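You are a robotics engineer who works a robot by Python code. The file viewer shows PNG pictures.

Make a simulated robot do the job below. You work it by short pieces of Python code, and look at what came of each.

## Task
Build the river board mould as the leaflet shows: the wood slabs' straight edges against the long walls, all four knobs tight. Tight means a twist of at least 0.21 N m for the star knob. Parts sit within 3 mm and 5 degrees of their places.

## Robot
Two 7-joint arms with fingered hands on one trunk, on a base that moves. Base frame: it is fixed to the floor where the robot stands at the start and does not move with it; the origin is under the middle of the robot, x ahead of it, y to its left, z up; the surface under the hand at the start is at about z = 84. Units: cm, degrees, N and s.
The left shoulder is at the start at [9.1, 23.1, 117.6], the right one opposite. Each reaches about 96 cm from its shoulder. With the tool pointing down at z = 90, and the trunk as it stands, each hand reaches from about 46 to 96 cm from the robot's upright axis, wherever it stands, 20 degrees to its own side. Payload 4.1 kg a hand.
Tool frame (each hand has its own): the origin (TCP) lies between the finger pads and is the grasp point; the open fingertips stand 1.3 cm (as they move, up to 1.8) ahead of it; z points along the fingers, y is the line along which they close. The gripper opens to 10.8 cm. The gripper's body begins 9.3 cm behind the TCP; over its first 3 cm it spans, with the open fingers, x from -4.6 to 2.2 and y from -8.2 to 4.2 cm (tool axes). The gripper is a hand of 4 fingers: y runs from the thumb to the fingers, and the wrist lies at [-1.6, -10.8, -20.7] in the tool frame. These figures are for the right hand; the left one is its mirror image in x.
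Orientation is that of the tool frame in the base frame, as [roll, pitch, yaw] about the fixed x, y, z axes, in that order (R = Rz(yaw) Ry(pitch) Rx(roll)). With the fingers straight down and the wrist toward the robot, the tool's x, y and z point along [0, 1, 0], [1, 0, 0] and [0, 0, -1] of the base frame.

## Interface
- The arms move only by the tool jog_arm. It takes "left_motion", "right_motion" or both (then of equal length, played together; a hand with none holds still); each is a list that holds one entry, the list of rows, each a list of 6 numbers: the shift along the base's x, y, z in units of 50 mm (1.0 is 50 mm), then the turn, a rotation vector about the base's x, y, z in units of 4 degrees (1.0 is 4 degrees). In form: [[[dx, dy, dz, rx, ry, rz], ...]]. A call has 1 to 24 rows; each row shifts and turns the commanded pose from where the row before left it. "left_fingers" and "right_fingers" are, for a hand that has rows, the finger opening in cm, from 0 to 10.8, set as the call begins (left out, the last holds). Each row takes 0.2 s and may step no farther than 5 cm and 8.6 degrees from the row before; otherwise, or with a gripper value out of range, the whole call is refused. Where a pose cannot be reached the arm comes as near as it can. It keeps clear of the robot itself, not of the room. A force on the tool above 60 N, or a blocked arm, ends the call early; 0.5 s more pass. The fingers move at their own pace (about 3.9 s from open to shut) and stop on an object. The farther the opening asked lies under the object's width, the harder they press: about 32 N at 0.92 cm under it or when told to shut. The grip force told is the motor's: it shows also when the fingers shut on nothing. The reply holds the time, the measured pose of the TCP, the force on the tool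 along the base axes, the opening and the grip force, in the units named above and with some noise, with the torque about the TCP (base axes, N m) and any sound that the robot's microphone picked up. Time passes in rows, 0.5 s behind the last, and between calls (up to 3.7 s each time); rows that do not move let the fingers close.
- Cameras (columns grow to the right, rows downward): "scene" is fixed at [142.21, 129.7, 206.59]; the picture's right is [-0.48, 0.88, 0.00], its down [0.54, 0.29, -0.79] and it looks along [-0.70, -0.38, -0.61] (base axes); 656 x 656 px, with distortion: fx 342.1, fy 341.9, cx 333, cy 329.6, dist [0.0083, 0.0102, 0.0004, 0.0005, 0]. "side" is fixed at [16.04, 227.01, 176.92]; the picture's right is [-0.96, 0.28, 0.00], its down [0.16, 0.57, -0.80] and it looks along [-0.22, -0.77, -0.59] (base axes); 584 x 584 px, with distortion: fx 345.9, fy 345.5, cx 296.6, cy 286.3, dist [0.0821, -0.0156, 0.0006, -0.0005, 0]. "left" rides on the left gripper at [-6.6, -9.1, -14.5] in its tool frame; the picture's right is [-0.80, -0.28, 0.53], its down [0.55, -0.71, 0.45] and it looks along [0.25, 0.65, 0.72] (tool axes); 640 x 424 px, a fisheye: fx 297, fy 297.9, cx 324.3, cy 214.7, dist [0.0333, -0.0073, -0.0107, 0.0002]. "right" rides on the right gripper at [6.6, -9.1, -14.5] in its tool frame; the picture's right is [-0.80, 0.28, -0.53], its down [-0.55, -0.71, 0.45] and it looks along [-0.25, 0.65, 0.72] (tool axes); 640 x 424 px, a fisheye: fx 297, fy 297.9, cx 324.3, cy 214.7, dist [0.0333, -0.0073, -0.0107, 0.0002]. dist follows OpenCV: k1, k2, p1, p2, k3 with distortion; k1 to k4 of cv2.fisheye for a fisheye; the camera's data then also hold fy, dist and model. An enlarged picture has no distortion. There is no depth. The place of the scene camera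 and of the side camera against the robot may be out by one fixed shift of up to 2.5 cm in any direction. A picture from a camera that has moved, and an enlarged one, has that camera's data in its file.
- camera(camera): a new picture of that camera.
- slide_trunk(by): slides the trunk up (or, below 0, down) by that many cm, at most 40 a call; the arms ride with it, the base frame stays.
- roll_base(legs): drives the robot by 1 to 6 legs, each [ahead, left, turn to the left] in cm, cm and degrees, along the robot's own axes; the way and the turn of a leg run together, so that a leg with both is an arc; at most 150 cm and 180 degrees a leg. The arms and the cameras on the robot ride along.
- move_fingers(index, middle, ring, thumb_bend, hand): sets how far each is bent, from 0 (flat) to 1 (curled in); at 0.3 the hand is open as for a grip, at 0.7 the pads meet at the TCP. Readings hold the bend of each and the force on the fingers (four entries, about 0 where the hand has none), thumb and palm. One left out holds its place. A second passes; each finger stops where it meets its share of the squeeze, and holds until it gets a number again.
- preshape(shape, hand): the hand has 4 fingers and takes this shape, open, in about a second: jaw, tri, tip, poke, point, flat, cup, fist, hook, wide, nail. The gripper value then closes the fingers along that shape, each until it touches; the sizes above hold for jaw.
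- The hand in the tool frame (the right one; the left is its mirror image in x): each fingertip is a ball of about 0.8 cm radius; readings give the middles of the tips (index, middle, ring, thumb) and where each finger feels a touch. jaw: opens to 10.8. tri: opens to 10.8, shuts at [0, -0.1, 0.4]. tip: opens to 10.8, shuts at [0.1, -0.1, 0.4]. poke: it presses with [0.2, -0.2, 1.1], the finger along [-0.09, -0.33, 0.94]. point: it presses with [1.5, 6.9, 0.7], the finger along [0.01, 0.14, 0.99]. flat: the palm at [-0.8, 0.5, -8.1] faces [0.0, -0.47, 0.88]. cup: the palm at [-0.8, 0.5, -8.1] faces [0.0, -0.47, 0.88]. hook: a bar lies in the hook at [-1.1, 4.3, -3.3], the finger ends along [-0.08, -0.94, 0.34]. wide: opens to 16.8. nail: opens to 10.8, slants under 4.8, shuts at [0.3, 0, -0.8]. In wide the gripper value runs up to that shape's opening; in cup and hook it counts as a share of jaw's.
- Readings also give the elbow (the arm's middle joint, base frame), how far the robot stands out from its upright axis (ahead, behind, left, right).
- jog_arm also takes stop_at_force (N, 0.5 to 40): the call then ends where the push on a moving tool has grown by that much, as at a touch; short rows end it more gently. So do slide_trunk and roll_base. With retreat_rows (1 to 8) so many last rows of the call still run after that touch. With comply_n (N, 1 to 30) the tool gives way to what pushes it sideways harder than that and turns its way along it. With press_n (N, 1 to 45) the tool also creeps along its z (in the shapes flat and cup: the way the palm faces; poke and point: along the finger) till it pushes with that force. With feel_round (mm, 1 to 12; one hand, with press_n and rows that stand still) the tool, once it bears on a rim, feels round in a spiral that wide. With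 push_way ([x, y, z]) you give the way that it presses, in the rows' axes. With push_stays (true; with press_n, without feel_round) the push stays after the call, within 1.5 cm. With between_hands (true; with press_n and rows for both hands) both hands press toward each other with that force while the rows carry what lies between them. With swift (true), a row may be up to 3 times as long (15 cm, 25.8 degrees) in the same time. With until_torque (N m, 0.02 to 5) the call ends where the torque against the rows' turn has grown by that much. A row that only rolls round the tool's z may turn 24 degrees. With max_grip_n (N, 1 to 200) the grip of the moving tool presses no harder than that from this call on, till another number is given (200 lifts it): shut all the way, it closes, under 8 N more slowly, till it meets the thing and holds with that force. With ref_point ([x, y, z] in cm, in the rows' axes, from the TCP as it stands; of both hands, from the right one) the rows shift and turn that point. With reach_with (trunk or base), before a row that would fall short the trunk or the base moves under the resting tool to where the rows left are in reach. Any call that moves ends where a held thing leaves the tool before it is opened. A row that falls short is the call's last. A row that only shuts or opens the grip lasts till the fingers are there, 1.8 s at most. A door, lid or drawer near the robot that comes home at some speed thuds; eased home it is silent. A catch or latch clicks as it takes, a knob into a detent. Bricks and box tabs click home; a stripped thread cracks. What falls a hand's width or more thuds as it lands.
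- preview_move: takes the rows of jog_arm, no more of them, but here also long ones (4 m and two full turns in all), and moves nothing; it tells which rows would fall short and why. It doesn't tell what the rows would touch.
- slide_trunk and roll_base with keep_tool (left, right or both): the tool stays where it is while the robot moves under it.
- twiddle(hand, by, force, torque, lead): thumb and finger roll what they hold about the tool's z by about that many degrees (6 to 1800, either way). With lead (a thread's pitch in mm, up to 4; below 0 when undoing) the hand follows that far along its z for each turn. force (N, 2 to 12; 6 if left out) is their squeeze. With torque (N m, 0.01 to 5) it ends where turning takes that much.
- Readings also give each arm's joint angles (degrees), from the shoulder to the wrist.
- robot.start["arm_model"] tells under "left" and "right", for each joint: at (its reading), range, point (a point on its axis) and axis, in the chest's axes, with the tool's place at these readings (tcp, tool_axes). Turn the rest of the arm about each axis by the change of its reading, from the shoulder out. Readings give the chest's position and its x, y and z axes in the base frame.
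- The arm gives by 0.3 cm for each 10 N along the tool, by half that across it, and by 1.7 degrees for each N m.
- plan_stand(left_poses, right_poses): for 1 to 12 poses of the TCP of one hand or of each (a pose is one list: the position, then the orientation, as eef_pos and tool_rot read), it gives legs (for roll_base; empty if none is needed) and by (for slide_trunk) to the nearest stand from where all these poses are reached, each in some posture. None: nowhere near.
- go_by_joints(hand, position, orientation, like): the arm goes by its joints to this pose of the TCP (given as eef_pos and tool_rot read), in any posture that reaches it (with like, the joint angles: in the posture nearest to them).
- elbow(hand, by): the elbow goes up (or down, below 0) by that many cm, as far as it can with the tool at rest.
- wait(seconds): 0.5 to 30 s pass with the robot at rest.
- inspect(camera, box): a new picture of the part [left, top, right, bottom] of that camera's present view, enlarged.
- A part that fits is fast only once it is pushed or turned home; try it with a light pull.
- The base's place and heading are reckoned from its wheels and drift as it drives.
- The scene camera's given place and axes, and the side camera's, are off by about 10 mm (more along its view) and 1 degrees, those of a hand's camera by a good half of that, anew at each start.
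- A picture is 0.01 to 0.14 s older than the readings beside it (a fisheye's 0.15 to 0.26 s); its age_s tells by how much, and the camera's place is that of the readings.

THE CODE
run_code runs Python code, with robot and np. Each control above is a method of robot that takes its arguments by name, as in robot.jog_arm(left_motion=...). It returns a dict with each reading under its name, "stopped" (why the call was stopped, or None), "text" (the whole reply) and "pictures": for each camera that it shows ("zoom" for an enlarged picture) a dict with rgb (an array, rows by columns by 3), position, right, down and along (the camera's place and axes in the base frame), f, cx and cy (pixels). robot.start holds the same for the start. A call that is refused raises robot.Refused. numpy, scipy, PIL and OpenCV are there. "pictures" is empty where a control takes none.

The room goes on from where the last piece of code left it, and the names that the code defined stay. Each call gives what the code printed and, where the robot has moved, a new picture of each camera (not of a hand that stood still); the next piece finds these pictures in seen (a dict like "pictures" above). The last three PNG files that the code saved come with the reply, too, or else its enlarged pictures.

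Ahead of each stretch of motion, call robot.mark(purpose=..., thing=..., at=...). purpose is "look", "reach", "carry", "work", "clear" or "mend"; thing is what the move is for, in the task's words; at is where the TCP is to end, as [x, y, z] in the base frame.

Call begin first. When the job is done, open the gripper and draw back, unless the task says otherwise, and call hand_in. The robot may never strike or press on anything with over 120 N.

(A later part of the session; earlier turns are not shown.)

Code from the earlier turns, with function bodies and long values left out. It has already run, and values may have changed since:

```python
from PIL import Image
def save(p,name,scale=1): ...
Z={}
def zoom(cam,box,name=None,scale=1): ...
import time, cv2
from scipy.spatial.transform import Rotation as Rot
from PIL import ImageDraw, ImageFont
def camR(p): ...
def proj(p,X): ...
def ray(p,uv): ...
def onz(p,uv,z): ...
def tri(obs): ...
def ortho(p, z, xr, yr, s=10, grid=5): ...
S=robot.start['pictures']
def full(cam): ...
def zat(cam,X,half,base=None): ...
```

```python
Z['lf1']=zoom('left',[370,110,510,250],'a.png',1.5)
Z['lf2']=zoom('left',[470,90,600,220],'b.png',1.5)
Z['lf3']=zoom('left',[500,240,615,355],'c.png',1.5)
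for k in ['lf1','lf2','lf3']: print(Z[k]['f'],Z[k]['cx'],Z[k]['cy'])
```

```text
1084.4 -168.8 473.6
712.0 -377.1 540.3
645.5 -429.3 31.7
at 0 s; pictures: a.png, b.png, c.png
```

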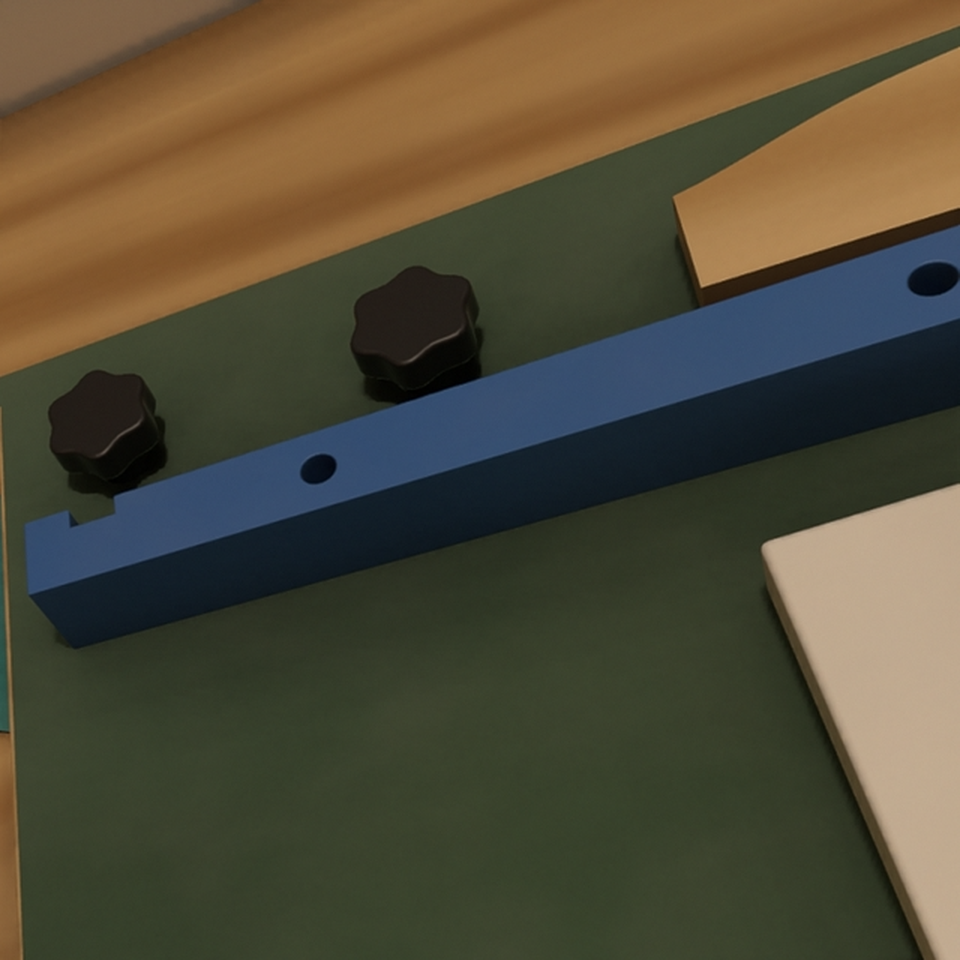

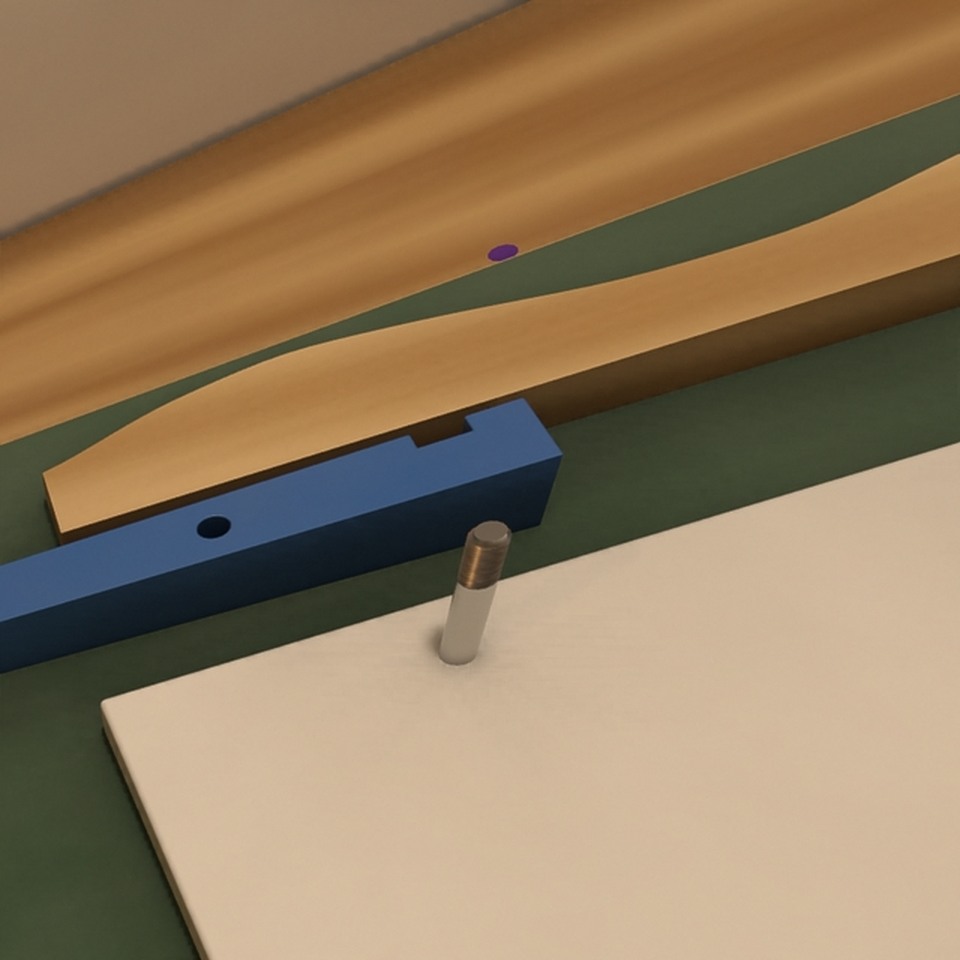

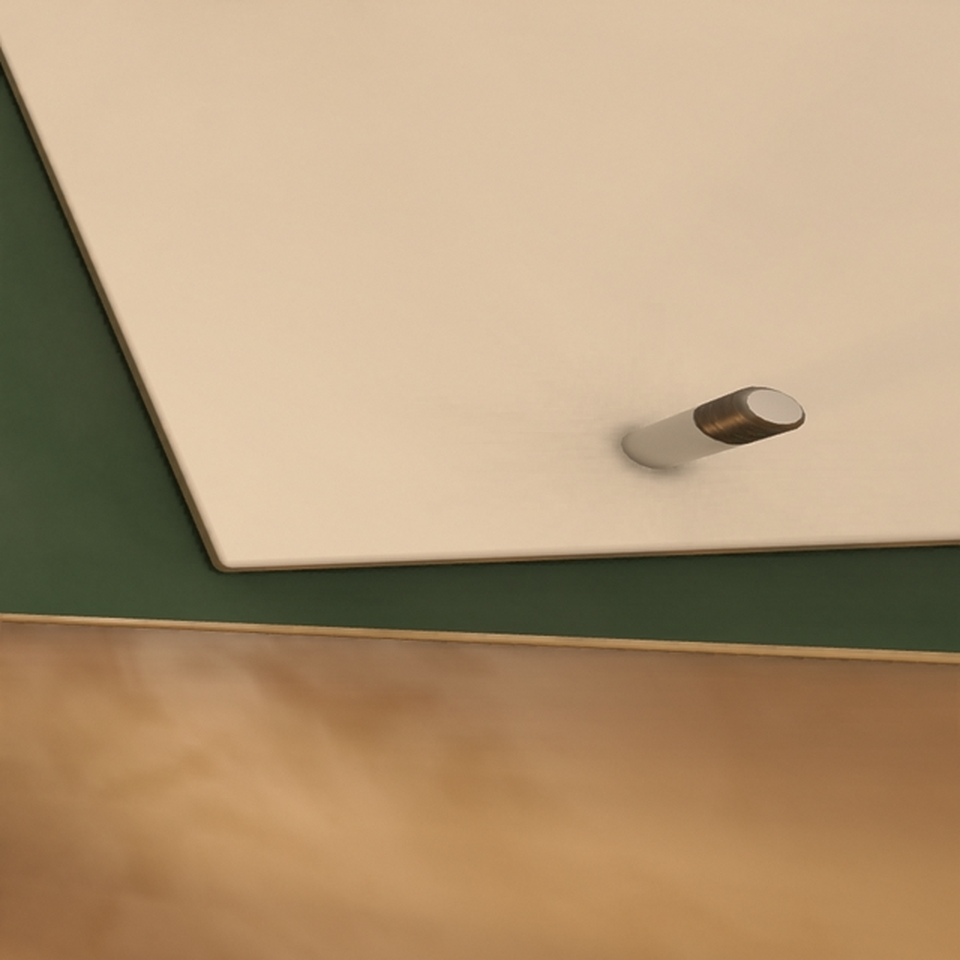

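```python
from scipy.optimize import least_squares
np.set_printoptions(precision=2,suppress=True,linewidth=160)
OBS=[]
def addobs(key,cam,s,d,sig=1.0):
    for n,uv in d.items(): OBS.append((key,cam,n,(np.array(uv,float)+0.5)/s-0.5,sig))
addobs('r0','right',1.5,dict(NLt=(314,333),NLb=(306,410),NRt=(533,585),NRb=(507,640),FLt=(626,231),FLb=(600,298),FRt=(798,430),FRb=(759,483),pNL=(125,275),pFL=(524,173),pFR=(879,586),pNR=(596,817),AhL=(507,29),AhR=(646,205),A_NR=(717,321),A_FR=(747,310),A_NRb=(699,351),BhN=(735,782),BhF=(914,645),B_NL=(571,873),B_NR=(607,920),L_NL=(635,157),L_FL=(676,151),L_NR=(873,469),L_FR=(910,451),K2=(598,70),K3=(931,526)))
addobs('r1','right',1.5,dict(NRt=(146,102),NRb=(120,158),pNR=(211,337),pFR=(498,102),BhN=(351,301),BhF=(533,162),B_NL=(184,394),B_NR=(221,441),B_FL=(607,81),B_FR=(632,115),D_NL=(361,405),D_FL=(654,153),K3=(551,43),pink=(716,669),purp=(683,724),SN_FL=(358,505),SN_NL=(328,530),SN_FR=(575,799),SN_NR=(559,823)))
addobs('s1','scene',1.5,dict(FRt=(644,521),FRb=(703,648),FLt=(761,701),FLb=(819,829),pFR=(574,564),BhF=(586,473),B_FL=(335,573),B_FR=(323,539),A_FR=(536,837),A_NR=(617,810),AhR=(630,948),L_FR=(325,738),L_NR=(446,698),b1F=(198,423),b1N=(690,271),b2F=(173,355),b2N=(658,208),D_FL=(309,530),pink=(702,183),purp=(790,156),K3=(387,636)))
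addobs('s2','scene',1.5,dict(FLt=(598,45),FLb=(656,174),pFL=(675,332),A_FR=(374,182),A_NR=(456,154),AhR=(468,293),AhL=(563,513),A_FL=(582,678),A_NL=(670,642),A_NLb=(708,717),L_FR=(163,83),L_NR=(284,43),L_NL=(418,414),L_FL=(309,455),purp2=(68,338),K1=(441,716),K2=(391,551)))
addobs('sd1','side',992/584,dict(FLt=(197,436),FLb=(226,531),FRt=(307,355),FRb=(335,448),NLt=(488,438),NLb=(514,535),NRt=(586,358),NRb=(611,451),pFL=(120,594),pNL=(490,598),pNR=(703,404),pFR=(369,400),b1F=(365,294),b1N=(614,301),b2F=(409,266),b2N=(655,273),BhF=(421,361),BhN=(630,368),AhR=(73,539),pink=(750,292),purp=(799,293),SN_FL=(766,335),SN_NL=(783,336),SN_FR=(871,257),SN_NR=(888,258),D_NL=(724,347)))
addobs('lf1','left',1.5,dict(AhL=(318,468),AhR=(933,278),A_NL=(29,596),A_FL=(26,524),A_NLb=(76,647),pFL=(763,545),L_FL=(673,197),L_NL=(701,289),K1=(101,414),K2=(414,314)))
addobs('lf2','left',1.5,dict(AhR=(213,527),A_NR=(562,455),A_FR=(524,398),A_NRb=(541,523),FLt=(490,531),FLb=(457,653),pFL=(102,702),L_FL=(43,473),L_NL=(62,533),purp2=(503,252)))
addobs('lf3','left',1.5,dict(NLt=(775,407),NLb=(652,448),pNL=(224,566)))
CAMS=['scene','side','left','right']
CORR={c:np.zeros(6) for c in CAMS}
def corr(p,cam,c=None):
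    c=CORR[cam] if c is None else c
    R=camR(p); R2=R@Rot.from_rotvec(np.radians(c[3:])).as_matrix()
    q=dict(p); q['position']=np.array(p['position'])+R@c[:3]; q['right'],q['down'],q['along']=R2.T
    return q
def BA(verbose=True):
    names=sorted({o[2] for o in OBS}); X0={}
    for n in names:
        ob=[(corr(Z[o[0]],o[1]),o[3]) for o in OBS if o[2]==n]
        X0[n]=tri(ob)[0]
    keys=sorted({(o[0],o[1]) for o in OBS})
    def res(x):
        C={c:x[6*i:6*i+6] for i,c in enumerate(CAMS)}; sh=x[24:27]; P=x[27:].reshape(-1,3); out=[]
        for k,c in keys:
            q=corr(Z[k],c,C[c]); oo=[o for o in OBS if o[0]==k]
            out.append(((proj(q,P[[names.index(o[2]) for o in oo]])-np.array([o[3] for o in oo]))/np.array([o[4] for o in oo])[:,None]).ravel())
        for c in CAMS:
            if c in('scene','side'):
                out.append((C[c][:3]-camR(S[c]).T@sh)/np.array([.7,.7,1.2])); out.append(C[c][3:]/0.7)
            else: out.append(C[c][:3]/0.4); out.append(C[c][3:]/0.4)
        out.append(sh/1.3)
        return np.concatenate(out)
    x0=np.concatenate([CORR[c] for c in CAMS]+[np.zeros(3)]+[X0[n] for n in names])
    r=least_squares(res,x0,loss='soft_l1')
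    for i,c in enumerate(CAMS): CORR[c]=r.x[6*i:6*i+6]
    P=dict(zip(names,r.x[27:].reshape(-1,3)))
    if verbose:
        print(CORR,r.x[24:27],r.cost)
        for o in OBS:
            e=proj(corr(Z[o[0]],o[1]),P[o[2]])[0]-o[3]
            if np.linalg.norm(e)>1.5: print('res',o[0],o[2],e)
    return P
P=BA()
for n,v in P.items(): print(n,v)
```

```text
{'scene': array([0., 0., 0., 0., 0., 0.]), 'side': array([0., 0., 0., 0., 0., 0.]), 'left': array([0., 0., 0., 0., 0., 0.]), 'right': array([0., 0., 0., 0., 0., 0.])} [0. 0. 0.] 2775.0403755060115
res r0 NLt [ 2.55 -7.27]
res r0 NLb [ 1.97 -5.95]
res r0 NRt [ 7.67 -9.97]
res r0 NRb [ 6.91 -8.89]
res r0 FLt [  6.78 -10.44]
res r0 FLb [ 4.44 -8.45]
res r0 FRt [  9.41 -14.9 ]
res r0 FRb [  7.73 -12.77]
res r0 pNL [-1.65 -4.  ]
res r0 pFL [ 1.62 -3.22]
res r0 pFR [ 7.66 -9.35]
res r0 pNR [  6.99 -10.49]
res r0 AhL [ 0.29 -3.16]
res r0 AhR [ 5.07 -6.09]
res r0 A_NR [ 6.73 -3.3 ]
res r0 A_FR [ 7.75 -3.46]
res r0 A_NRb [-1.6   0.85]
res r0 BhN [  6.27 -10.29]
res r0 BhF [ 7.94 -9.82]
res r0 L_NL [ 0.1 -2.3]
res r0 L_FL [ 0.46 -2.57]
res r0 L_NR [12.69 -4.34]
res r0 L_FR [13.99 -4.81]
res r0 K2 [ 1.69 -2.24]
res r0 K3 [ 7.55 -2.09]
res r1 NRt [  7.66 -10.45]
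res r1 NRb [ 6.59 -9.39]
res r1 pNR [  6.37 -10.28]
res r1 pFR [ 7.67 -9.14]
res r1 BhN [ 6.59 -9.82]
res r1 BhF [ 8.37 -9.61]
res r1 B_FL [11.37 -3.89]
res r1 B_FR [12.06 -4.1 ]
res r1 D_NL [ 4.11 -7.01]
res r1 D_FL [12.02 -4.05]
res r1 K3 [ 7.51 -3.12]
res r1 pink [ 10.14 -16.79]
res r1 purp [  9.77 -16.7 ]
res r1 SN_FL [  8.79 -16.82]
res r1 SN_NL [ 10.39 -20.24]
res r1 SN_FR [  6.14 -20.63]
res r1 SN_NR [  5.88 -20.42]
res s1 FRt [-0.97 30.34]
res s1 FRb [-1.05 28.59]
res s1 FLt [ 3.97 20.24]
res s1 FLb [ 4.55 19.1 ]
res s1 pFR [ 7.63 29.89]
res s1 BhF [ 8.95 29.19]
res s1 B_FL [21.19  8.29]
res s1 B_FR [22.14  8.97]
res s1 A_FR [16.34  6.68]
res s1 A_NR [15.5   5.74]
res s1 AhR [ 9.61 22.23]
res s1 L_FR [14.31  5.16]
res s1 L_NR [12.35  4.12]
res s1 b1F [ 4.26 27.45]
res s1 b1N [ 3.37 23.09]
res s1 b2F [ 4.26 27.03]
res s1 b2N [ 3.36 22.76]
res s1 D_FL [22.08  9.12]
res s1 pink [ 9.57 22.21]
res s1 purp [ 9.66 20.72]
res s1 K3 [28.99 10.18]
res s2 FLt [ 4.94 20.57]
res s2 FLb [ 5.52 18.77]
res s2 pFL [10.58 28.19]
res s2 A_FR [16.64  6.34]
res s2 A_NR [15.14  6.08]
res s2 AhR [ 9.91 21.89]
res s2 AhL [20.5  6.6]
res s2 A_FL [21.14  3.51]
res s2 A_NL [21.18  2.8 ]
res s2 A_NLb [19.95  2.03]
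res s2 L_FR [14.61  4.82]
res s2 L_NR [12.65  3.79]
res s2 L_NL [25.47 10.29]
res s2 L_FL [25.66 11.43]
res s2 purp2 [17.51  9.28]
res s2 K1 [20.26  4.47]
res s2 K2 [20.42  6.96]
res sd1 FLt [ 26.03 -10.31]
res sd1 FLb [ 25.57 -10.62]
res sd1 FRt [19.39 -6.67]
res sd1 FRb [18.29 -7.37]
res sd1 NLt [20.51 -0.47]
res sd1 NLb [20.27 -1.11]
res sd1 NRt [15.8   6.11]
res sd1 NRb [15.14  4.96]
res sd1 pFL [27.01 -5.38]
res sd1 pNL [18.03 -0.85]
res sd1 pNR [15.3   3.75]
res sd1 pFR [21.87 -4.73]
res sd1 b1F [  3.38 -13.92]
res sd1 b1N [  2.96 -12.24]
res sd1 b2F [  3.25 -13.75]
res sd1 b2N [  2.86 -12.09]
res sd1 BhF [21.29 -4.77]
res sd1 BhN [15.99  5.33]
res sd1 AhR [29.16 -9.  ]
res sd1 pink [12.75 -8.53]
res sd1 purp [11.48 -8.7 ]
res sd1 SN_FL [10.9   2.05]
res sd1 SN_NL [12.62  2.  ]
res sd1 SN_FR [10.61  0.51]
res sd1 SN_NR [10.13  0.25]
res sd1 D_NL [4.96 1.31]
res lf1 AhL [  8.51 -19.86]
res lf1 AhR [-12.73 -25.72]
res lf1 A_NL [  1.55 -20.46]
res lf1 A_FL [  1.48 -19.87]
res lf1 A_NLb [  1.44 -18.46]
res lf1 pFL [-15.36 -23.94]
res lf1 L_FL [  6.32 -14.91]
res lf1 L_NL [  6.47 -15.79]
res lf1 K1 [  1.53 -18.76]
res lf1 K2 [  6.27 -17.18]
res lf2 AhR [ -8.17 -17.14]
res lf2 A_NR [ 11.27 -20.64]
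res lf2 A_FR [ 10.43 -20.14]
res lf2 A_NRb [-0.16 -3.36]
res lf2 FLt [-16.04 -23.67]
res lf2 FLb [-15.42 -25.14]
res lf2 pFL [-10.32 -15.76]
res lf2 L_FL [ 3.86 -9.49]
res lf2 L_NL [ 3.55 -9.8 ]
res lf2 purp2 [  7.17 -18.37]
res lf3 NLt [-63.36 -42.29]
res lf3 NLb [-50.79 -37.28]
res lf3 pNL [-31.08 -36.44]
A_FL [ 87.33 -17.6   89.74]
A_FR [ 76.28 -43.89  90.04]
A_NL [ 85.12 -16.68  89.78]
A_NLb [ 85.14 -16.75  86.7 ]
A_NR [ 74.13 -42.98  90.03]
A_NRb [ 73.99 -42.55  86.53]
AhL [ 83.16 -24.49  89.66]
AhR [ 78.95 -36.    89.58]
B_FL [ 70.78 -62.46  90.36]
B_FR [ 69.8  -64.57  90.38]
B_NL [ 31.74 -47.24 131.05]
B_NR [ 31.74 -47.24 131.05]
BhF [ 64.07 -60.13  89.75]
BhN [ 52.87 -55.17  88.88]
D_FL [ 69.18 -66.93  89.52]
D_NL [ 48.64 -57.34  89.44]
FLb [ 71.91 -37.34  88.98]
FLt [ 71.83 -37.33  94.19]
FRb [ 68.18 -49.1   88.95]
FRt [ 68.11 -49.08  94.17]
K1 [ 89.95 -20.92  88.84]
K2 [ 86.29 -28.71  88.76]
K3 [ 71.4 -58.7  89.3]
L_FL [ 84.77 -34.7   88.59]
L_FR [ 75.98 -56.1   89.39]
L_NL [ 81.97 -33.46  88.67]
L_NR [ 72.79 -54.57  89.51]
NLb [ 57.37 -31.99  88.26]
NLt [ 57.31 -31.97  93.57]
NRb [ 53.61 -43.98  87.87]
NRt [ 53.59 -43.9   93.1 ]
SN_FL [ 45.8  -59.    89.29]
SN_FR [ 39.92 -71.22  89.89]
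SN_NL [ 44.63 -58.3   89.35]
SN_NR [ 38.95 -70.8   89.9 ]
b1F [ 69.68 -72.8   91.24]
b1N [ 55.14 -66.92  91.16]
b2F [ 67.62 -77.55  91.32]
b2N [ 53.06 -71.75  91.2 ]
pFL [ 76.47 -30.19  88.06]
pFR [ 66.93 -57.4   88.6 ]
pNL [ 58.23 -23.53  87.93]
pNR [ 48.91 -50.93  87.94]
pink [ 47.75 -78.8   87.08]
purp [ 44.87 -77.53  87.17]
purp2 [ 83.9  -50.69  86.18]
at 0 s; pictures: none, as the robot has not moved
```

```python
OBS=[o for o in OBS if o[2] not in('B_NL','B_NR')]
P=BA()
for n,v in P.items(): print(n,v)
```

```text
{'scene': array([ 0.33,  0.5 , -0.04, -0.15,  0.17, -0.62]), 'side': array([-0.  , -0.07,  1.01, -0.33,  0.25,  0.58]), 'left': array([ 0.02, -0.08,  1.08,  0.3 , -0.28,  0.34]), 'right': array([ 0.1 ,  0.1 , -1.07, -0.12,  0.07, -0.51])} [-0.02  0.01 -0.28] 41.69207881288191
res s2 K2 [-1.34 -0.79]
res sd1 pNL [-2.61  0.07]
res sd1 SN_NL [2.99 0.04]
res sd1 D_NL [-13.58  -0.15]
res lf1 K2 [-0.44  2.25]
res lf2 FLb [-0.07 -1.78]
A_FL [ 88.24 -16.81  88.26]
A_FR [ 77.08 -43.33  88.27]
A_NL [ 86.03 -15.88  88.28]
A_NLb [ 86.05 -15.94  85.17]
A_NR [ 74.91 -42.4   88.24]
A_NRb [ 74.9  -42.38  85.31]
AhL [ 84.07 -23.64  88.32]
AhR [ 79.07 -35.54  88.32]
B_FL [ 71.57 -62.66  88.22]
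B_FR [ 70.58 -64.9   88.21]
BhF [ 63.75 -60.56  88.26]
BhN [ 51.86 -55.44  88.28]
D_FL [ 69.93 -67.38  87.28]
D_NL [ 48.   -57.85  88.35]
FLb [ 71.87 -36.97  87.43]
FLt [ 71.8  -36.95  92.75]
FRb [ 67.57 -49.17  87.39]
FRt [ 67.5  -49.15  92.71]
K1 [ 90.83 -20.16  87.35]
K2 [ 87.19 -27.96  87.38]
K3 [ 72.39 -58.96  87.41]
L_FL [ 85.71 -34.16  87.29]
L_FR [ 76.7  -55.8   87.21]
L_NL [ 82.92 -32.92  87.33]
L_NR [ 73.46 -54.24  87.29]
NLb [ 56.84 -31.73  87.41]
NLt [ 56.78 -31.69  92.79]
NRb [ 52.54 -43.99  87.35]
NRt [ 52.5  -43.86  92.68]
SN_FL [ 44.5  -59.6   88.14]
SN_FR [ 38.56 -72.87  88.16]
SN_NL [ 43.17 -58.9   88.16]
SN_NR [ 37.58 -72.47  88.12]
b1F [ 68.31 -76.04  87.82]
b1N [ 53.61 -69.83  87.82]
b2F [ 66.21 -80.97  87.82]
b2N [ 51.49 -74.84  87.77]
pFL [ 76.44 -29.72  87.16]
pFR [ 66.6  -57.68  87.19]
pNL [ 57.76 -23.16  87.21]
pNR [ 47.88 -51.15  87.16]
pink [ 46.9  -80.97  84.32]
purp [ 43.96 -79.8   84.29]
purp2 [ 84.66 -50.18  84.41]
at 0 s; pictures: none, as the robot has not moved
```

```python
OBS=[o for o in OBS if o[2] not in('D_NL',)]
P=BA(False)
TH=np.radians(-22.7)
M1=np.array([np.cos(TH),np.sin(TH),0]); M2=np.array([-np.sin(TH),np.cos(TH),0]); EZ=np.array([0,0,1.])
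def tom(X): X=np.array(X); return np.array([X@M1,X@M2,X[2]])
def frm(a,b,z): return a*M1+b*M2+z*EZ
def ortho(p,z,xr,yr,s=10,grid=5,th=None,o=(0,0)):
    th=TH if th is None else th
    a1=np.array([np.cos(th),np.sin(th),0]); a2=np.array([-np.sin(th),np.cos(th),0])
    H=int((xr[1]-xr[0])*s); W=int((yr[1]-yr[0])*s)
    xs=xr[1]-(np.arange(H))/s; ys=yr[1]-(np.arange(W))/s
    XX,YY=np.meshgrid(xs,ys,indexing='ij')
    X=XX.ravel()[:,None]*a1+YY.ravel()[:,None]*a2+np.array([o[0],o[1],z])
    uv=proj(p,X).astype(np.float32)
    im=cv2.remap(np.array(p['rgb']).astype(np.uint8),uv[:,0].reshape(H,W),uv[:,1].reshape(H,W),cv2.INTER_CUBIC)
    im=Image.fromarray(im)
    if grid:
        d=ImageDraw.Draw(im,'RGBA')
        for x in np.arange(np.ceil(xr[0]/grid)*grid,xr[1],grid):
            d.line([(0,(xr[1]-x)*s),(W,(xr[1]-x)*s)],fill=(255,255,0,70)); d.text((2,(xr[1]-x)*s),'%g'%x,fill=(255,255,0,255))
        for y in np.arange(np.ceil(yr[0]/grid)*grid,yr[1],grid):
            d.line([((yr[1]-y)*s,0),((yr[1]-y)*s,H)],fill=(255,255,0,70)); d.text(((yr[1]-y)*s+2,2),'%g'%y,fill=(255,255,0,255))
    return im
for n,v in P.items(): print(n,tom(v))
sc=corr(S['scene'],'scene'); sd=corr(S['side'],'side'); rc=corr(S['right'],'right')
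s1=corr(Z['s1'],'scene'); sd1=corr(Z['sd1'],'side')
k=992/584
print('right wall',tom(onz(s1,(0,350/1.5),84.3)),tom(onz(s1,(984/1.5,57/1.5),84.3)))
print('corner',tom(onz(sd1,(265/k,262/k),84.3)),tom(onz(sd1,(0,415/k),84.3)))
print('front edge',tom(onz(sd1,(450/k,990/k),84.3)),tom(onz(sd1,(990/k,487/k),84.3)))
lt=tri([(s1,(880/1.5,692/1.5)),(corr(Z['l1'],'side'),(613/1.6,43/1.6))]); print('leaflet top right',lt,tom(lt[0]))
print('leaflet bottom right',tom(onz(sd1,(250/k,828/k),84.6)))
Z['s0']=zoom('scene',[65,285,185,405])
ortho(corr(Z['s0'],'scene'),87.5,(50,105),(-65,35),s=12).save('a.png')
ortho(rc,87.5,(40,105),(-65,35),s=12).save('b.png')
```

```text
A_FL [87.89 18.53 88.26]
A_FR [ 87.83 -10.24  88.26]
A_NL [85.49 18.54 88.28]
A_NLb [85.53 18.49 85.17]
A_NR [ 85.47 -10.22  88.24]
A_NRb [ 85.45 -10.2   85.31]
AhL [86.68 10.62 88.32]
AhR [86.67 -2.28 88.32]
B_FL [ 90.21 -30.19  88.21]
B_FR [ 90.16 -32.64  88.2 ]
BhF [ 82.19 -31.27  88.26]
BhN [ 69.24 -31.13  88.27]
D_FL [ 90.52 -35.18  87.27]
FLb [80.57 -6.38 87.42]
FLt [80.49 -6.39 92.75]
FRb [ 81.31 -19.29  87.38]
FRt [ 81.24 -19.3   92.71]
K1 [91.57 16.44 87.34]
K2 [91.22  7.84 87.38]
K3 [ 89.54 -26.46  87.4 ]
L_FL [92.26  1.55 87.29]
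L_FR [ 92.29 -21.88  87.2 ]
L_NL [89.2   1.62 87.33]
L_NR [ 88.7  -21.7   87.28]
NLb [64.68 -7.35 87.4 ]
NLt [64.62 -7.33 92.78]
NRb [ 65.45 -20.31  87.35]
NRt [ 65.36 -20.21  92.67]
SN_FL [ 64.06 -37.82  88.13]
SN_FR [ 63.71 -52.36  88.14]
SN_NL [ 62.56 -37.68  88.15]
SN_NR [ 62.65 -52.37  88.1 ]
b1F [ 92.37 -43.8   87.81]
b1N [ 76.41 -43.75  87.81]
b2F [ 92.33 -49.16  87.8 ]
b2N [ 76.39 -49.19  87.76]
pFL [81.99  2.07 87.15]
pFR [ 83.71 -27.51  87.18]
pNL [62.23  0.92 87.2 ]
pNR [ 63.92 -28.71  87.15]
pink [ 74.52 -56.6   84.3 ]
purp [ 71.35 -56.66  84.28]
purp2 [ 97.47 -13.63  84.41]
right wall [ 97.65 -60.06  84.3 ] [ 63.47 -59.78  84.3 ]
corner [108.57 -59.46  84.3 ] [109.54 -30.83  84.3 ]
front edge [45.35 39.43 84.3 ] [ 45.65 -24.68  84.3 ]
leaflet top right (array([ 81.25,  -7.77, 110.88]), [0.0043276469343986965, 0.0043276469343935305]) [ 77.95  24.19 110.88]
leaflet bottom right [63.39 24.11 84.6 ]
at 0 s; pictures: a.png, b.png
```

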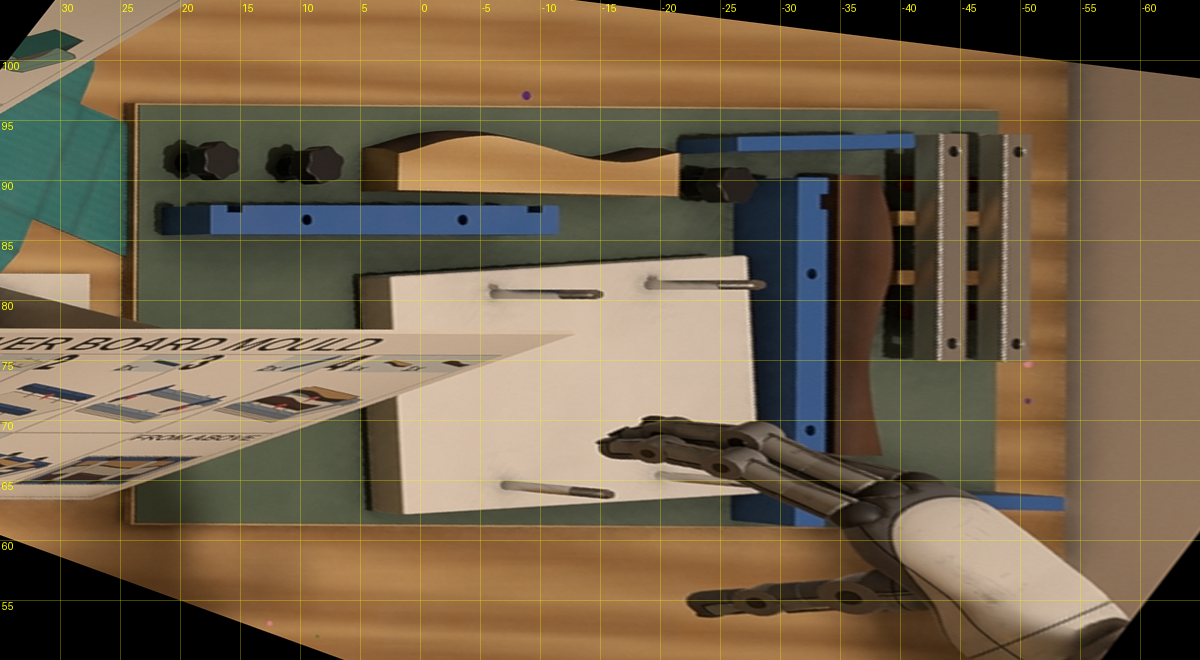

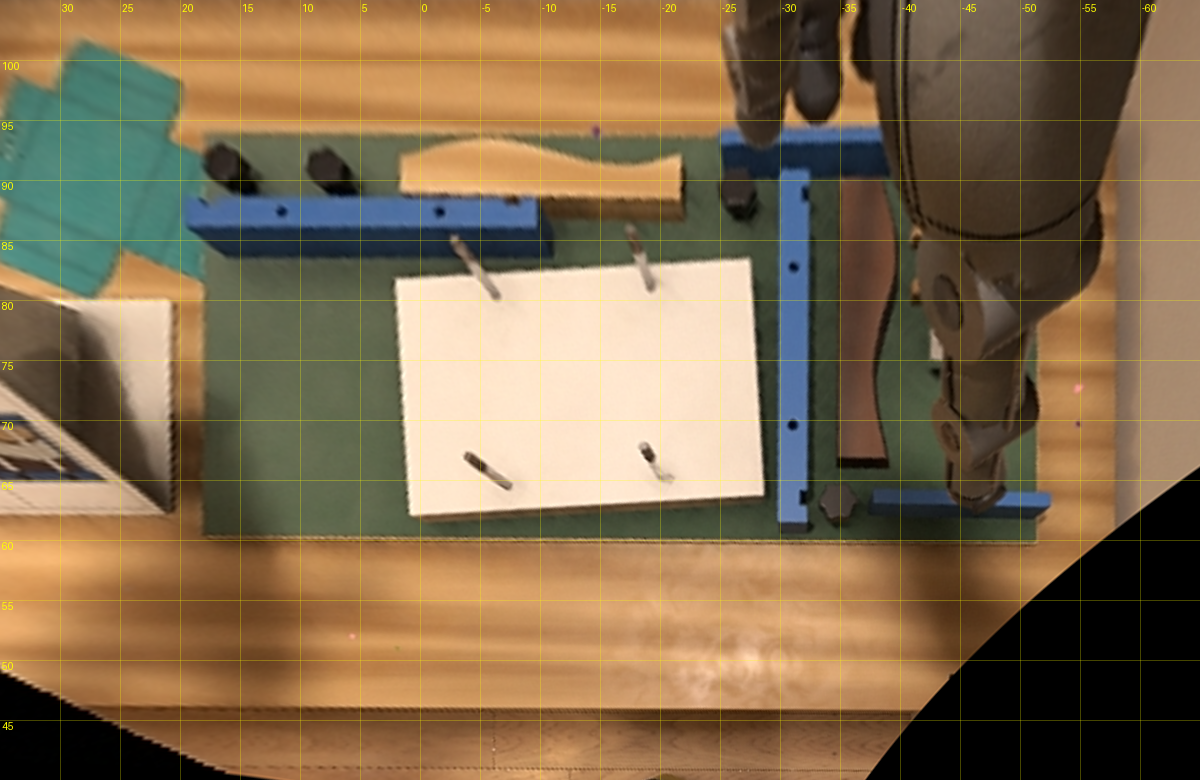

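```python
AM=robot.start['arm_model']
def rod(a,t):
    K=np.array([[0,-a[2],a[1]],[a[2],0,-a[0]],[-a[1],a[0],0]]); return np.eye(3)+np.sin(t)*K+(1-np.cos(t))*K@K
ARM={}
for h in('left','right'):
    m=AM[h]; ax=np.array(m['axis']); ax/=np.linalg.norm(ax,axis=1)[:,None]
    T=np.array(m['tool_axes']).T; u,s_,vt=np.linalg.svd(T)
    ARM[h]=dict(q0=np.array(m['at']),rg=np.array(m['range']),pt=np.array(m['point']),ax=ax,tcp=np.array(m['tcp']),R=u@vt)
def fk(h,q):
    A=ARM[h]; R=np.eye(3); t=np.zeros(3); pts=[];axs=[]
    for i in range(7):
        pts.append(R@A['pt'][i]+t); axs.append(R@A['ax'][i])
        Ri=rod(A['ax'][i],np.radians(q[i]-A['q0'][i])); ti=A['pt'][i]-Ri@A['pt'][i]
        t=R@ti+t; R=R@Ri
    return R@A['tcp']+t,R@A['R'],np.array(pts),np.array(axs)
def jac(h,q):
    p,R,pts,axs=fk(h,q)
    return p,R,np.vstack([np.cross(axs,p-pts).T,axs.T*20]),pts
def ik(h,p,R,q,it=60,mg=3):
    q=np.array(q,float); rg=ARM[h]['rg']
    for _ in range(it):
        pp,RR,J,pts=jac(h,q)
        e=np.concatenate([p-pp,20*Rot.from_matrix(R@RR.T).as_rotvec()])
        if np.linalg.norm(e)<0.02: break
        ee=e*min(1,10/np.linalg.norm(e))
        dq=J.T@np.linalg.solve(J@J.T+2*np.eye(6),ee)
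        bl=((q<=rg[:,0]+mg+1e-6)&(dq<0))|((q>=rg[:,1]-mg-1e-6)&(dq>0))
        if bl.any():
            J=J.copy(); J[:,bl]=0; dq=J.T@np.linalg.solve(J@J.T+2*np.eye(6),ee)
        q=np.clip(q+np.degrees(dq),rg[:,0]+mg,rg[:,1]-mg)
    return q,np.linalg.norm(e)
def Rdown(yaw_y):
    # tool pointing down, its y axis at this heading (deg, base frame)
    c,s=np.cos(np.radians(yaw_y)),np.sin(np.radians(yaw_y))
    return np.array([[-s,c,0],[c,s,0],[0,0,-1.]]).T
def rpy(R): return Rot.from_matrix(R).as_euler('xyz',degrees=True)
def Rrpy(e): return Rot.from_euler('xyz',e,degrees=True).as_matrix()
print(rpy(Rdown(0)))
for h in ARM:
    p,R,pts,axs=fk(h,ARM[h]['q0']); print(h,(pts-p)@R, axs@R, np.linalg.norm(np.diff(pts,axis=0),axis=1))
r=robot.preview_move(right_motion=[[[2,2,-2,0,0,0],[0,0,0,0,0,10],[0,0,0,0,0,10],[0,0,0,0,0,10],[0,0,0,0,0,10]]])
print(r)
Z['h1']=zoom('scene',[105,170,300,330],'a.png',1.5)
Z['h2']=zoom('side',[70,60,300,330],'b.png',1.7)
Z['h3']=zoom('side',[78,115,138,175],'c.png',1.5)
```

```text
[180.   0.  90.]
left [[ 29.03 -58.18  -6.02]
 [ 35.57 -56.09  -8.68]
 [ 35.95 -45.11 -12.06]
 [ 33.7  -19.43 -20.01]
 [ 24.84 -13.17 -22.01]
 [  1.62 -10.82 -20.7 ]
 [  1.62  -7.51 -16.3 ]] [[-0.95 -0.    0.3 ]
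 [-0.29 -0.27 -0.92]
 [-0.03 -0.95  0.29]
 [-0.01  0.3   0.96]
 [ 0.94 -0.32  0.11]
 [ 0.33  0.76 -0.57]
 [ 0.   -0.6  -0.8 ]] [ 7.37 11.49 26.98 11.03 23.37  5.51]
right [[ 36.93 -33.48   1.78]
 [ 29.67 -32.3    1.46]
 [ 23.08 -36.27  -7.06]
 [  5.9  -42.93 -26.78]
 [  0.14 -33.6  -25.63]
 [ -1.62 -10.82 -20.7 ]
 [ -1.61  -7.51 -16.3 ]] [[-0.96  0.   -0.29]
 [-0.16 -0.84  0.51]
 [-0.57 -0.35 -0.74]
 [ 0.59  0.45 -0.67]
 [-0.33  0.89  0.31]
 [ 0.85  0.42 -0.32]
 [-0.    0.6   0.8 ]] [ 7.36 11.48 26.99 11.02 23.38  5.5 ]
{'stopped': None, 'text': 'every row is in reach\nright fingertips at the last pose, as now bent (base frame): [[44.7, -42.4, 106.3], [45.2, -40.6, 106.3], [45.8, -38.9, 106.7], [56.7, -45.1, 106.5]]', 'every row is in reach': '', 'right fingertips at the last pose, as now bent (base frame)': [[44.7, -42.4, 106.3], [45.2, -40.6, 106.3], [45.8, -38.9, 106.7], [56.7, -45.1, 106.5]], 'pictures': {}}
at 0 s; pictures: scene, side, a.png, b.png, c.png
```

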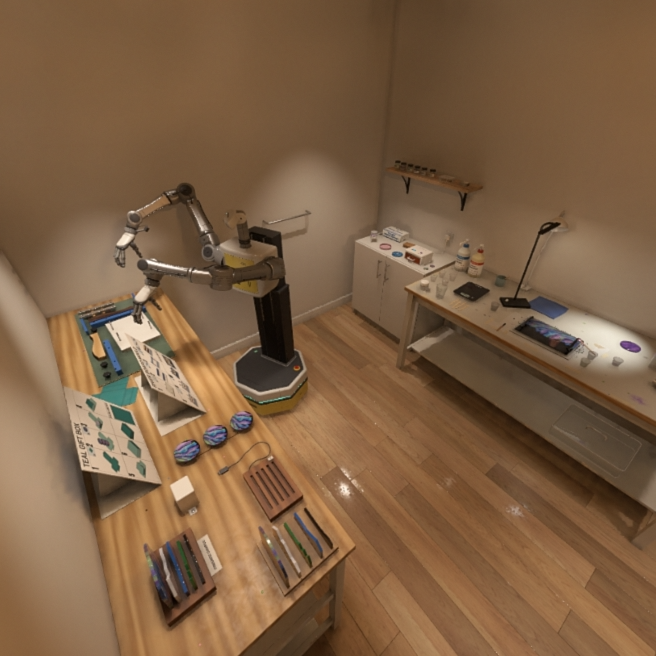

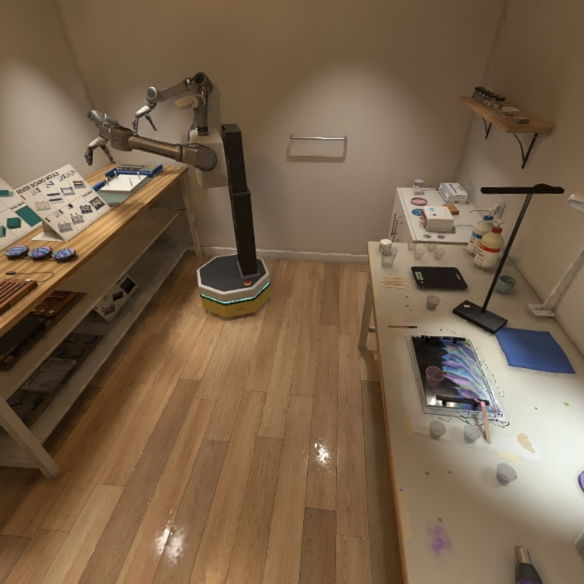

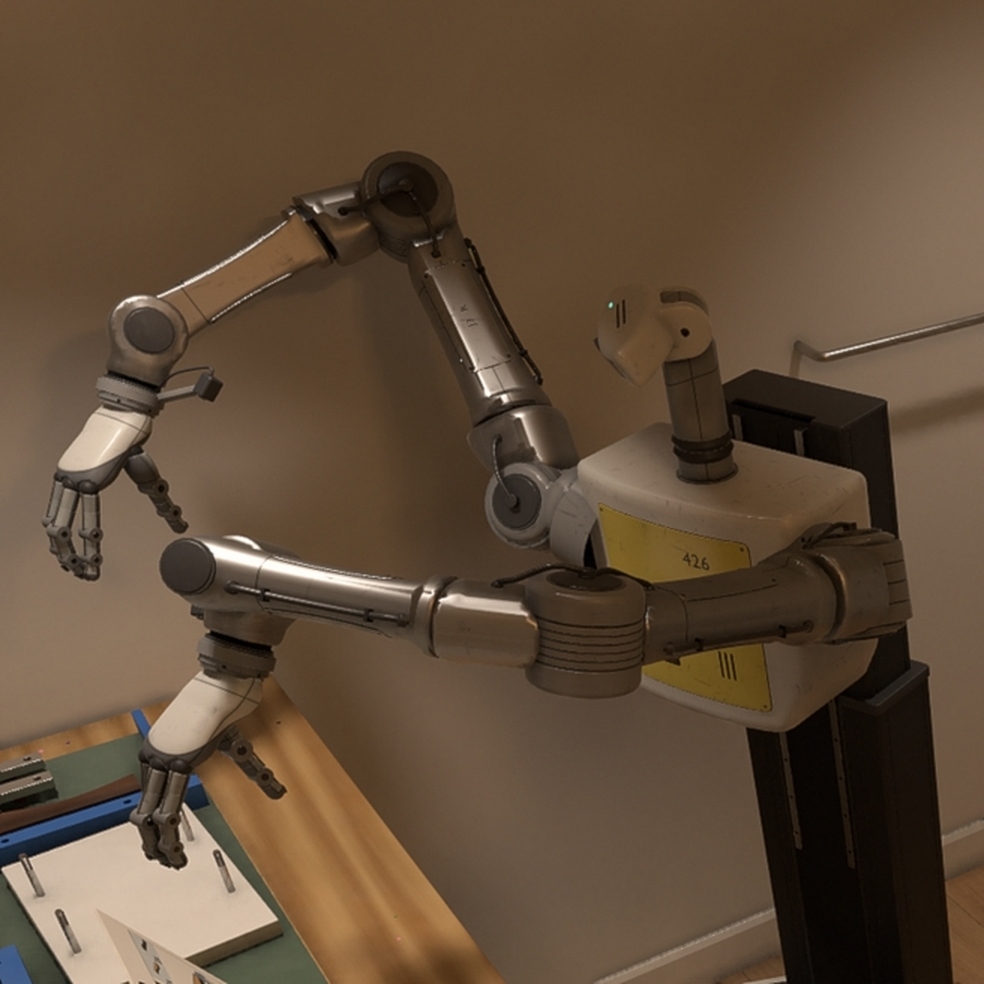

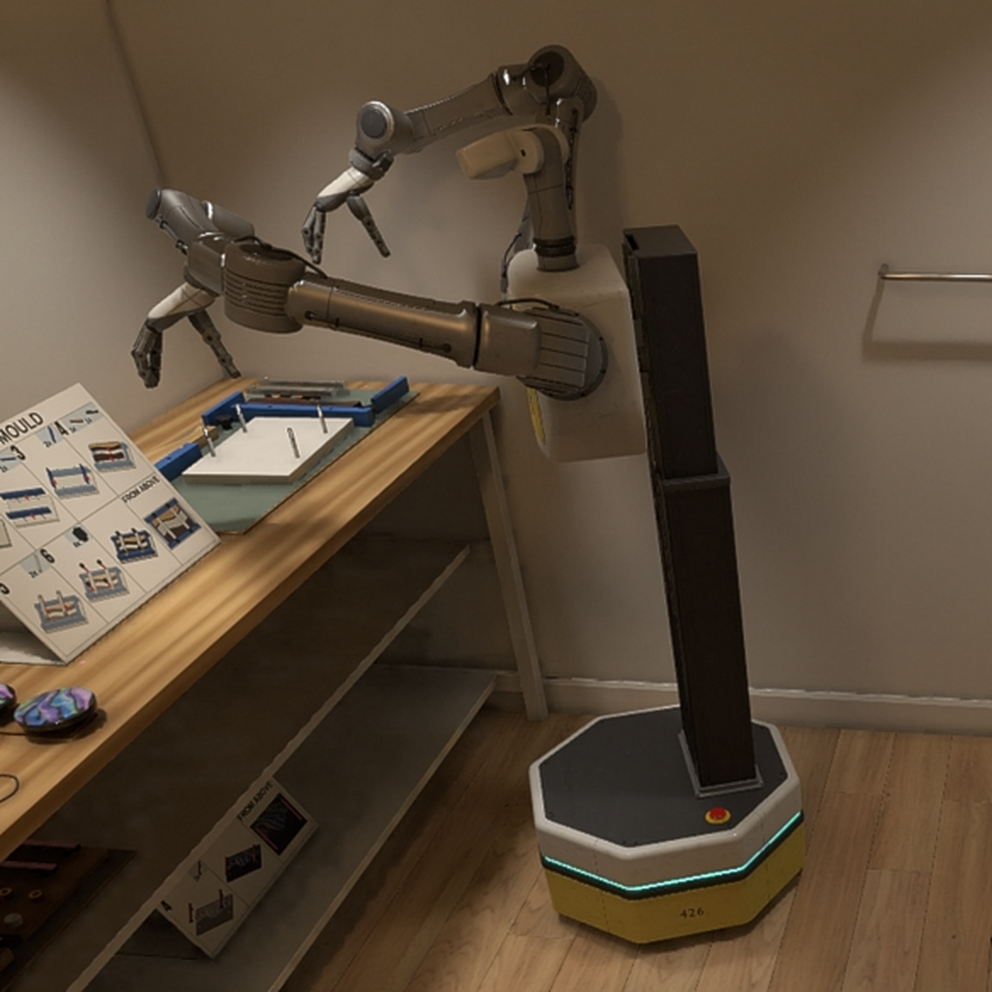

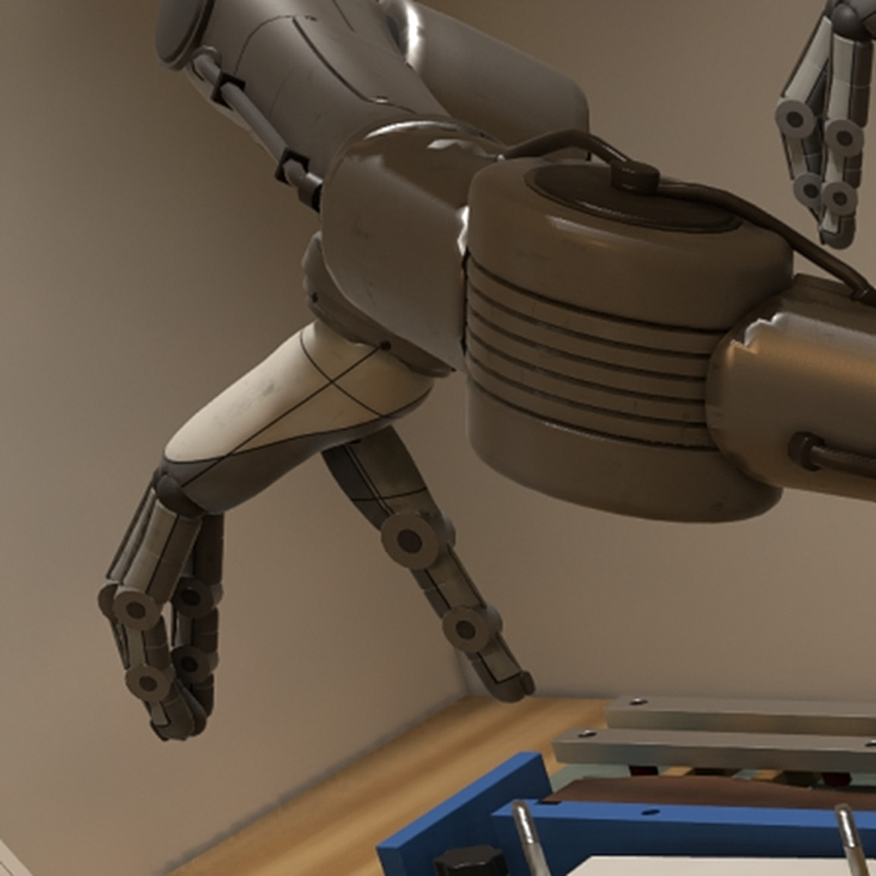

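```python
import os; print(os.cpu_count())
THD=np.degrees(TH)
def stand(a,b,hd,z):
    return (frm(a,b,z), rod(EZ,np.radians(hd+THD)))
def armpts(h,q,st):
    p,R,pts,axs=fk(h,q); c,Rc=st
    sx=1 if h=='right' else -1
    L=[(pts[1]+(pts[3]-pts[1])*t,5.5) for t in(0.3,0.55,0.8)]+[(pts[3],7.5)]+[(pts[4]+(pts[5]-pts[4])*t,4.5) for t in(0,.33,.66)]+[(pts[5],6),(pts[6],4.5),(p+R@np.array([6.6*sx,-9.1,-14.5]),3),(p+R@np.array([-1.3*sx,-1,-10]),4.5),(p+R@np.array([-1.3*sx,2,-5]),4)]
    return np.array([c+Rc@x for x,_ in L]),np.array([r for _,r in L]),np.array([x for x,_ in L])
def clear(h,q,st,detail=False):
    X,r,Xc=armpts(h,q,st); a=X@M1; b=X@M2; z=X[:,2]
    dl=np.linalg.norm(np.stack([np.maximum(0,np.maximum(63+np.clip(z-84,0,27)*0.54-a,a-82)),np.maximum(0,24-b),np.maximum(0,z-111)]),axis=0)
    dh=np.linalg.norm(np.maximum(0,np.abs(Xc-np.array([6,0,28]))-np.array([12,9,14])),axis=1)
    dc=np.linalg.norm(np.maximum(0,np.abs(Xc-np.array([4,0,-3]))-np.array([12,15,17])),axis=1)
    d=dict(right=(b+60-r).min(),back=(109-a-r).min(),leaf=(dl-r).min(),head=(dh-r)[1:].min(),chest=(dc-r)[1:].min(),table=(z-93-r)[:8].min())
    return d if detail else min(d.values())
def ikw(h,p,R,st,q,**k):
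    c,Rc=st; return ik(h,Rc.T@(p-c),Rc.T@R,q,**k)
rng=np.random.default_rng(0)
def sols(h,p,R,st,n=25):
    out=[]; rg=ARM[h]['rg']
    for i in range(n):
        q=ARM[h]['q0'] if i==0 else rng.uniform(rg[:,0],rg[:,1])
        q,e=ikw(h,p,R,st,q,it=40)
        if e<0.1: out.append((q,clear(h,q,st),np.minimum(q-rg[:,0],rg[:,1]-q).min()))
    return out
POS=dict(Ap=(86.7,4.2,88,0),Aq=(65,-13.8,90,3),Bp=(75.7,-31.2,88,90),Bq=(80.9,-12.85,90,3),SFp=(93.3,-32.5,88,0),SNp=(63.2,-45,88,0),SLp=(72.2,-1,90,93),SLm=(72.2,-1,90,-87),SRp=(73.7,-25.6,90,93),SRm=(73.7,-25.6,90,-87),
 Lp0=(90.8,-10,87,0),Lq180=(78,-13,90,183),Lp180=(90.8,-10,87,180),Dp=(78.7,-37,87,-90),Dq=(68,-13.6,89,3),b2=(84.4,-49.2,88,-90),b1p=(84.4,-43.8,88,90),bL=(72.6,-6.85,92,-87),bR=(73.3,-19.75,92,-87),K1=(91.6,16.4,87,0))
t0=time.time()
for stv in [(12,-10,0,125)]:
    st=stand(*stv); print(stv)
    for n,(a,b,z,ps) in POS.items():
        s=''
        for h in('left','right'):
            so=[x for x in sols(h,frm(a,b,z),Rdown(ps+THD),st,12) if x[1]>0]
            if so:
                bq=max(so,key=lambda x:min(x[1]*3,x[2])); s+=' | %s %d cl %.0f mg %.0f %s'%(h[0],len(so),bq[1],bq[2],np.round(bq[0]))
            else: s+=' | %s none'%h[0]
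        print(n,s)
print(time.time()-t0)
```

```text
2
(12, -10, 0, 125)
Ap  | l 6 cl 7 mg 40 [  75.   42.  -84.   72. -124.   50. -119.] | r 6 cl 8 mg 28 [  91.    5. -113.   61.   62.  -49.   98.]
Aq  | l 3 cl 12 mg 30 [  85.   26.  -91.  104. -134.   81.  -73.] | r 3 cl 10 mg 28 [ 106.   29. -119.  112. -133.   56.  -56.]
Bp  | l none | r 2 cl 5 mg 3 [ 78. -16. 109.  88. 127. 112.  31.]
Bq  | l 5 cl 12 mg 35 [  83.   25.  -86.   74. -129.   65.  -98.] | r 6 cl 12 mg 28 [  94.   33. -119.   99.   41.  -48.  114.]
SFp  | l none | r 7 cl 6 mg 25 [  86.   41. -122.   74.   54.  -26.   89.]
SNp  | l 3 cl 3 mg 3 [ 89. -20. -99.  62.  53. -76. 112.] | r 3 cl 7 mg 7 [ 101.   -5.  140.  117.  -39.  -71. -111.]
SLp  | l 3 cl 11 mg 20 [  91.   23. -105.   69.  -91.   95.  -24.] | r 6 cl 12 mg 51 [ 70.  28. -74.  90.  88. -50. -24.]
SLm  | l 4 cl 7 mg 37 [  82.   49. -110.   84.  -33.   31.  103.] | r 4 cl 6 mg 15 [  93.   -3. -102.   39.  -90.  100.  -35.]
SRp  | l none | r 4 cl 6 mg 8 [100. -15. 138.  96. 109.  96.  21.]
SRm  | l 4 cl 11 mg 42 [ 78.  19. -82.  81.  89. -42. -14.] | r 1 cl 9 mg 3 [  80.   35.  -94.   99.   75. -104.  169.]
Lp0  | l 6 cl 9 mg 35 [  74.   19.  -73.   47. -129.   54. -126.] | r 4 cl 9 mg 34 [  74.   20.  -72.   48. -130.   55. -126.]
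Lq180  | l none | r none
Lp180  | l none | r none
Dp  | l none | r 3 cl 9 mg 11 [  97.   31. -136.   65.  -77.   68.  -43.]
Dq  | l 3 cl 11 mg 30 [  84.   26.  -90.   99. -134.   78.  -77.] | r 3 cl 9 mg 29 [  86.   38.  -98.  107. -135.   67.  -79.]
b2  | l none | r 7 cl 5 mg 21 [  88.   40. -126.   49.  -85.   70.  -62.]
b1p  | l none | r none
bL  | l 7 cl 10 mg 37 [  86.   44. -110.   82.  -36.   30.  111.] | r 5 cl 8 mg 22 [  99.    7. -112.   54.  -80.   93.  -31.]
bR  | l 9 cl 12 mg 50 [ 71.  27. -73.  91.  84. -50. -14.] | r 2 cl 10 mg 23 [ 103.   21. -124.   72.  -76.   80.  -31.]
K1  | l none | r none
3.4447145462036133
at 0 s; pictures: none, as the robot has not moved
```

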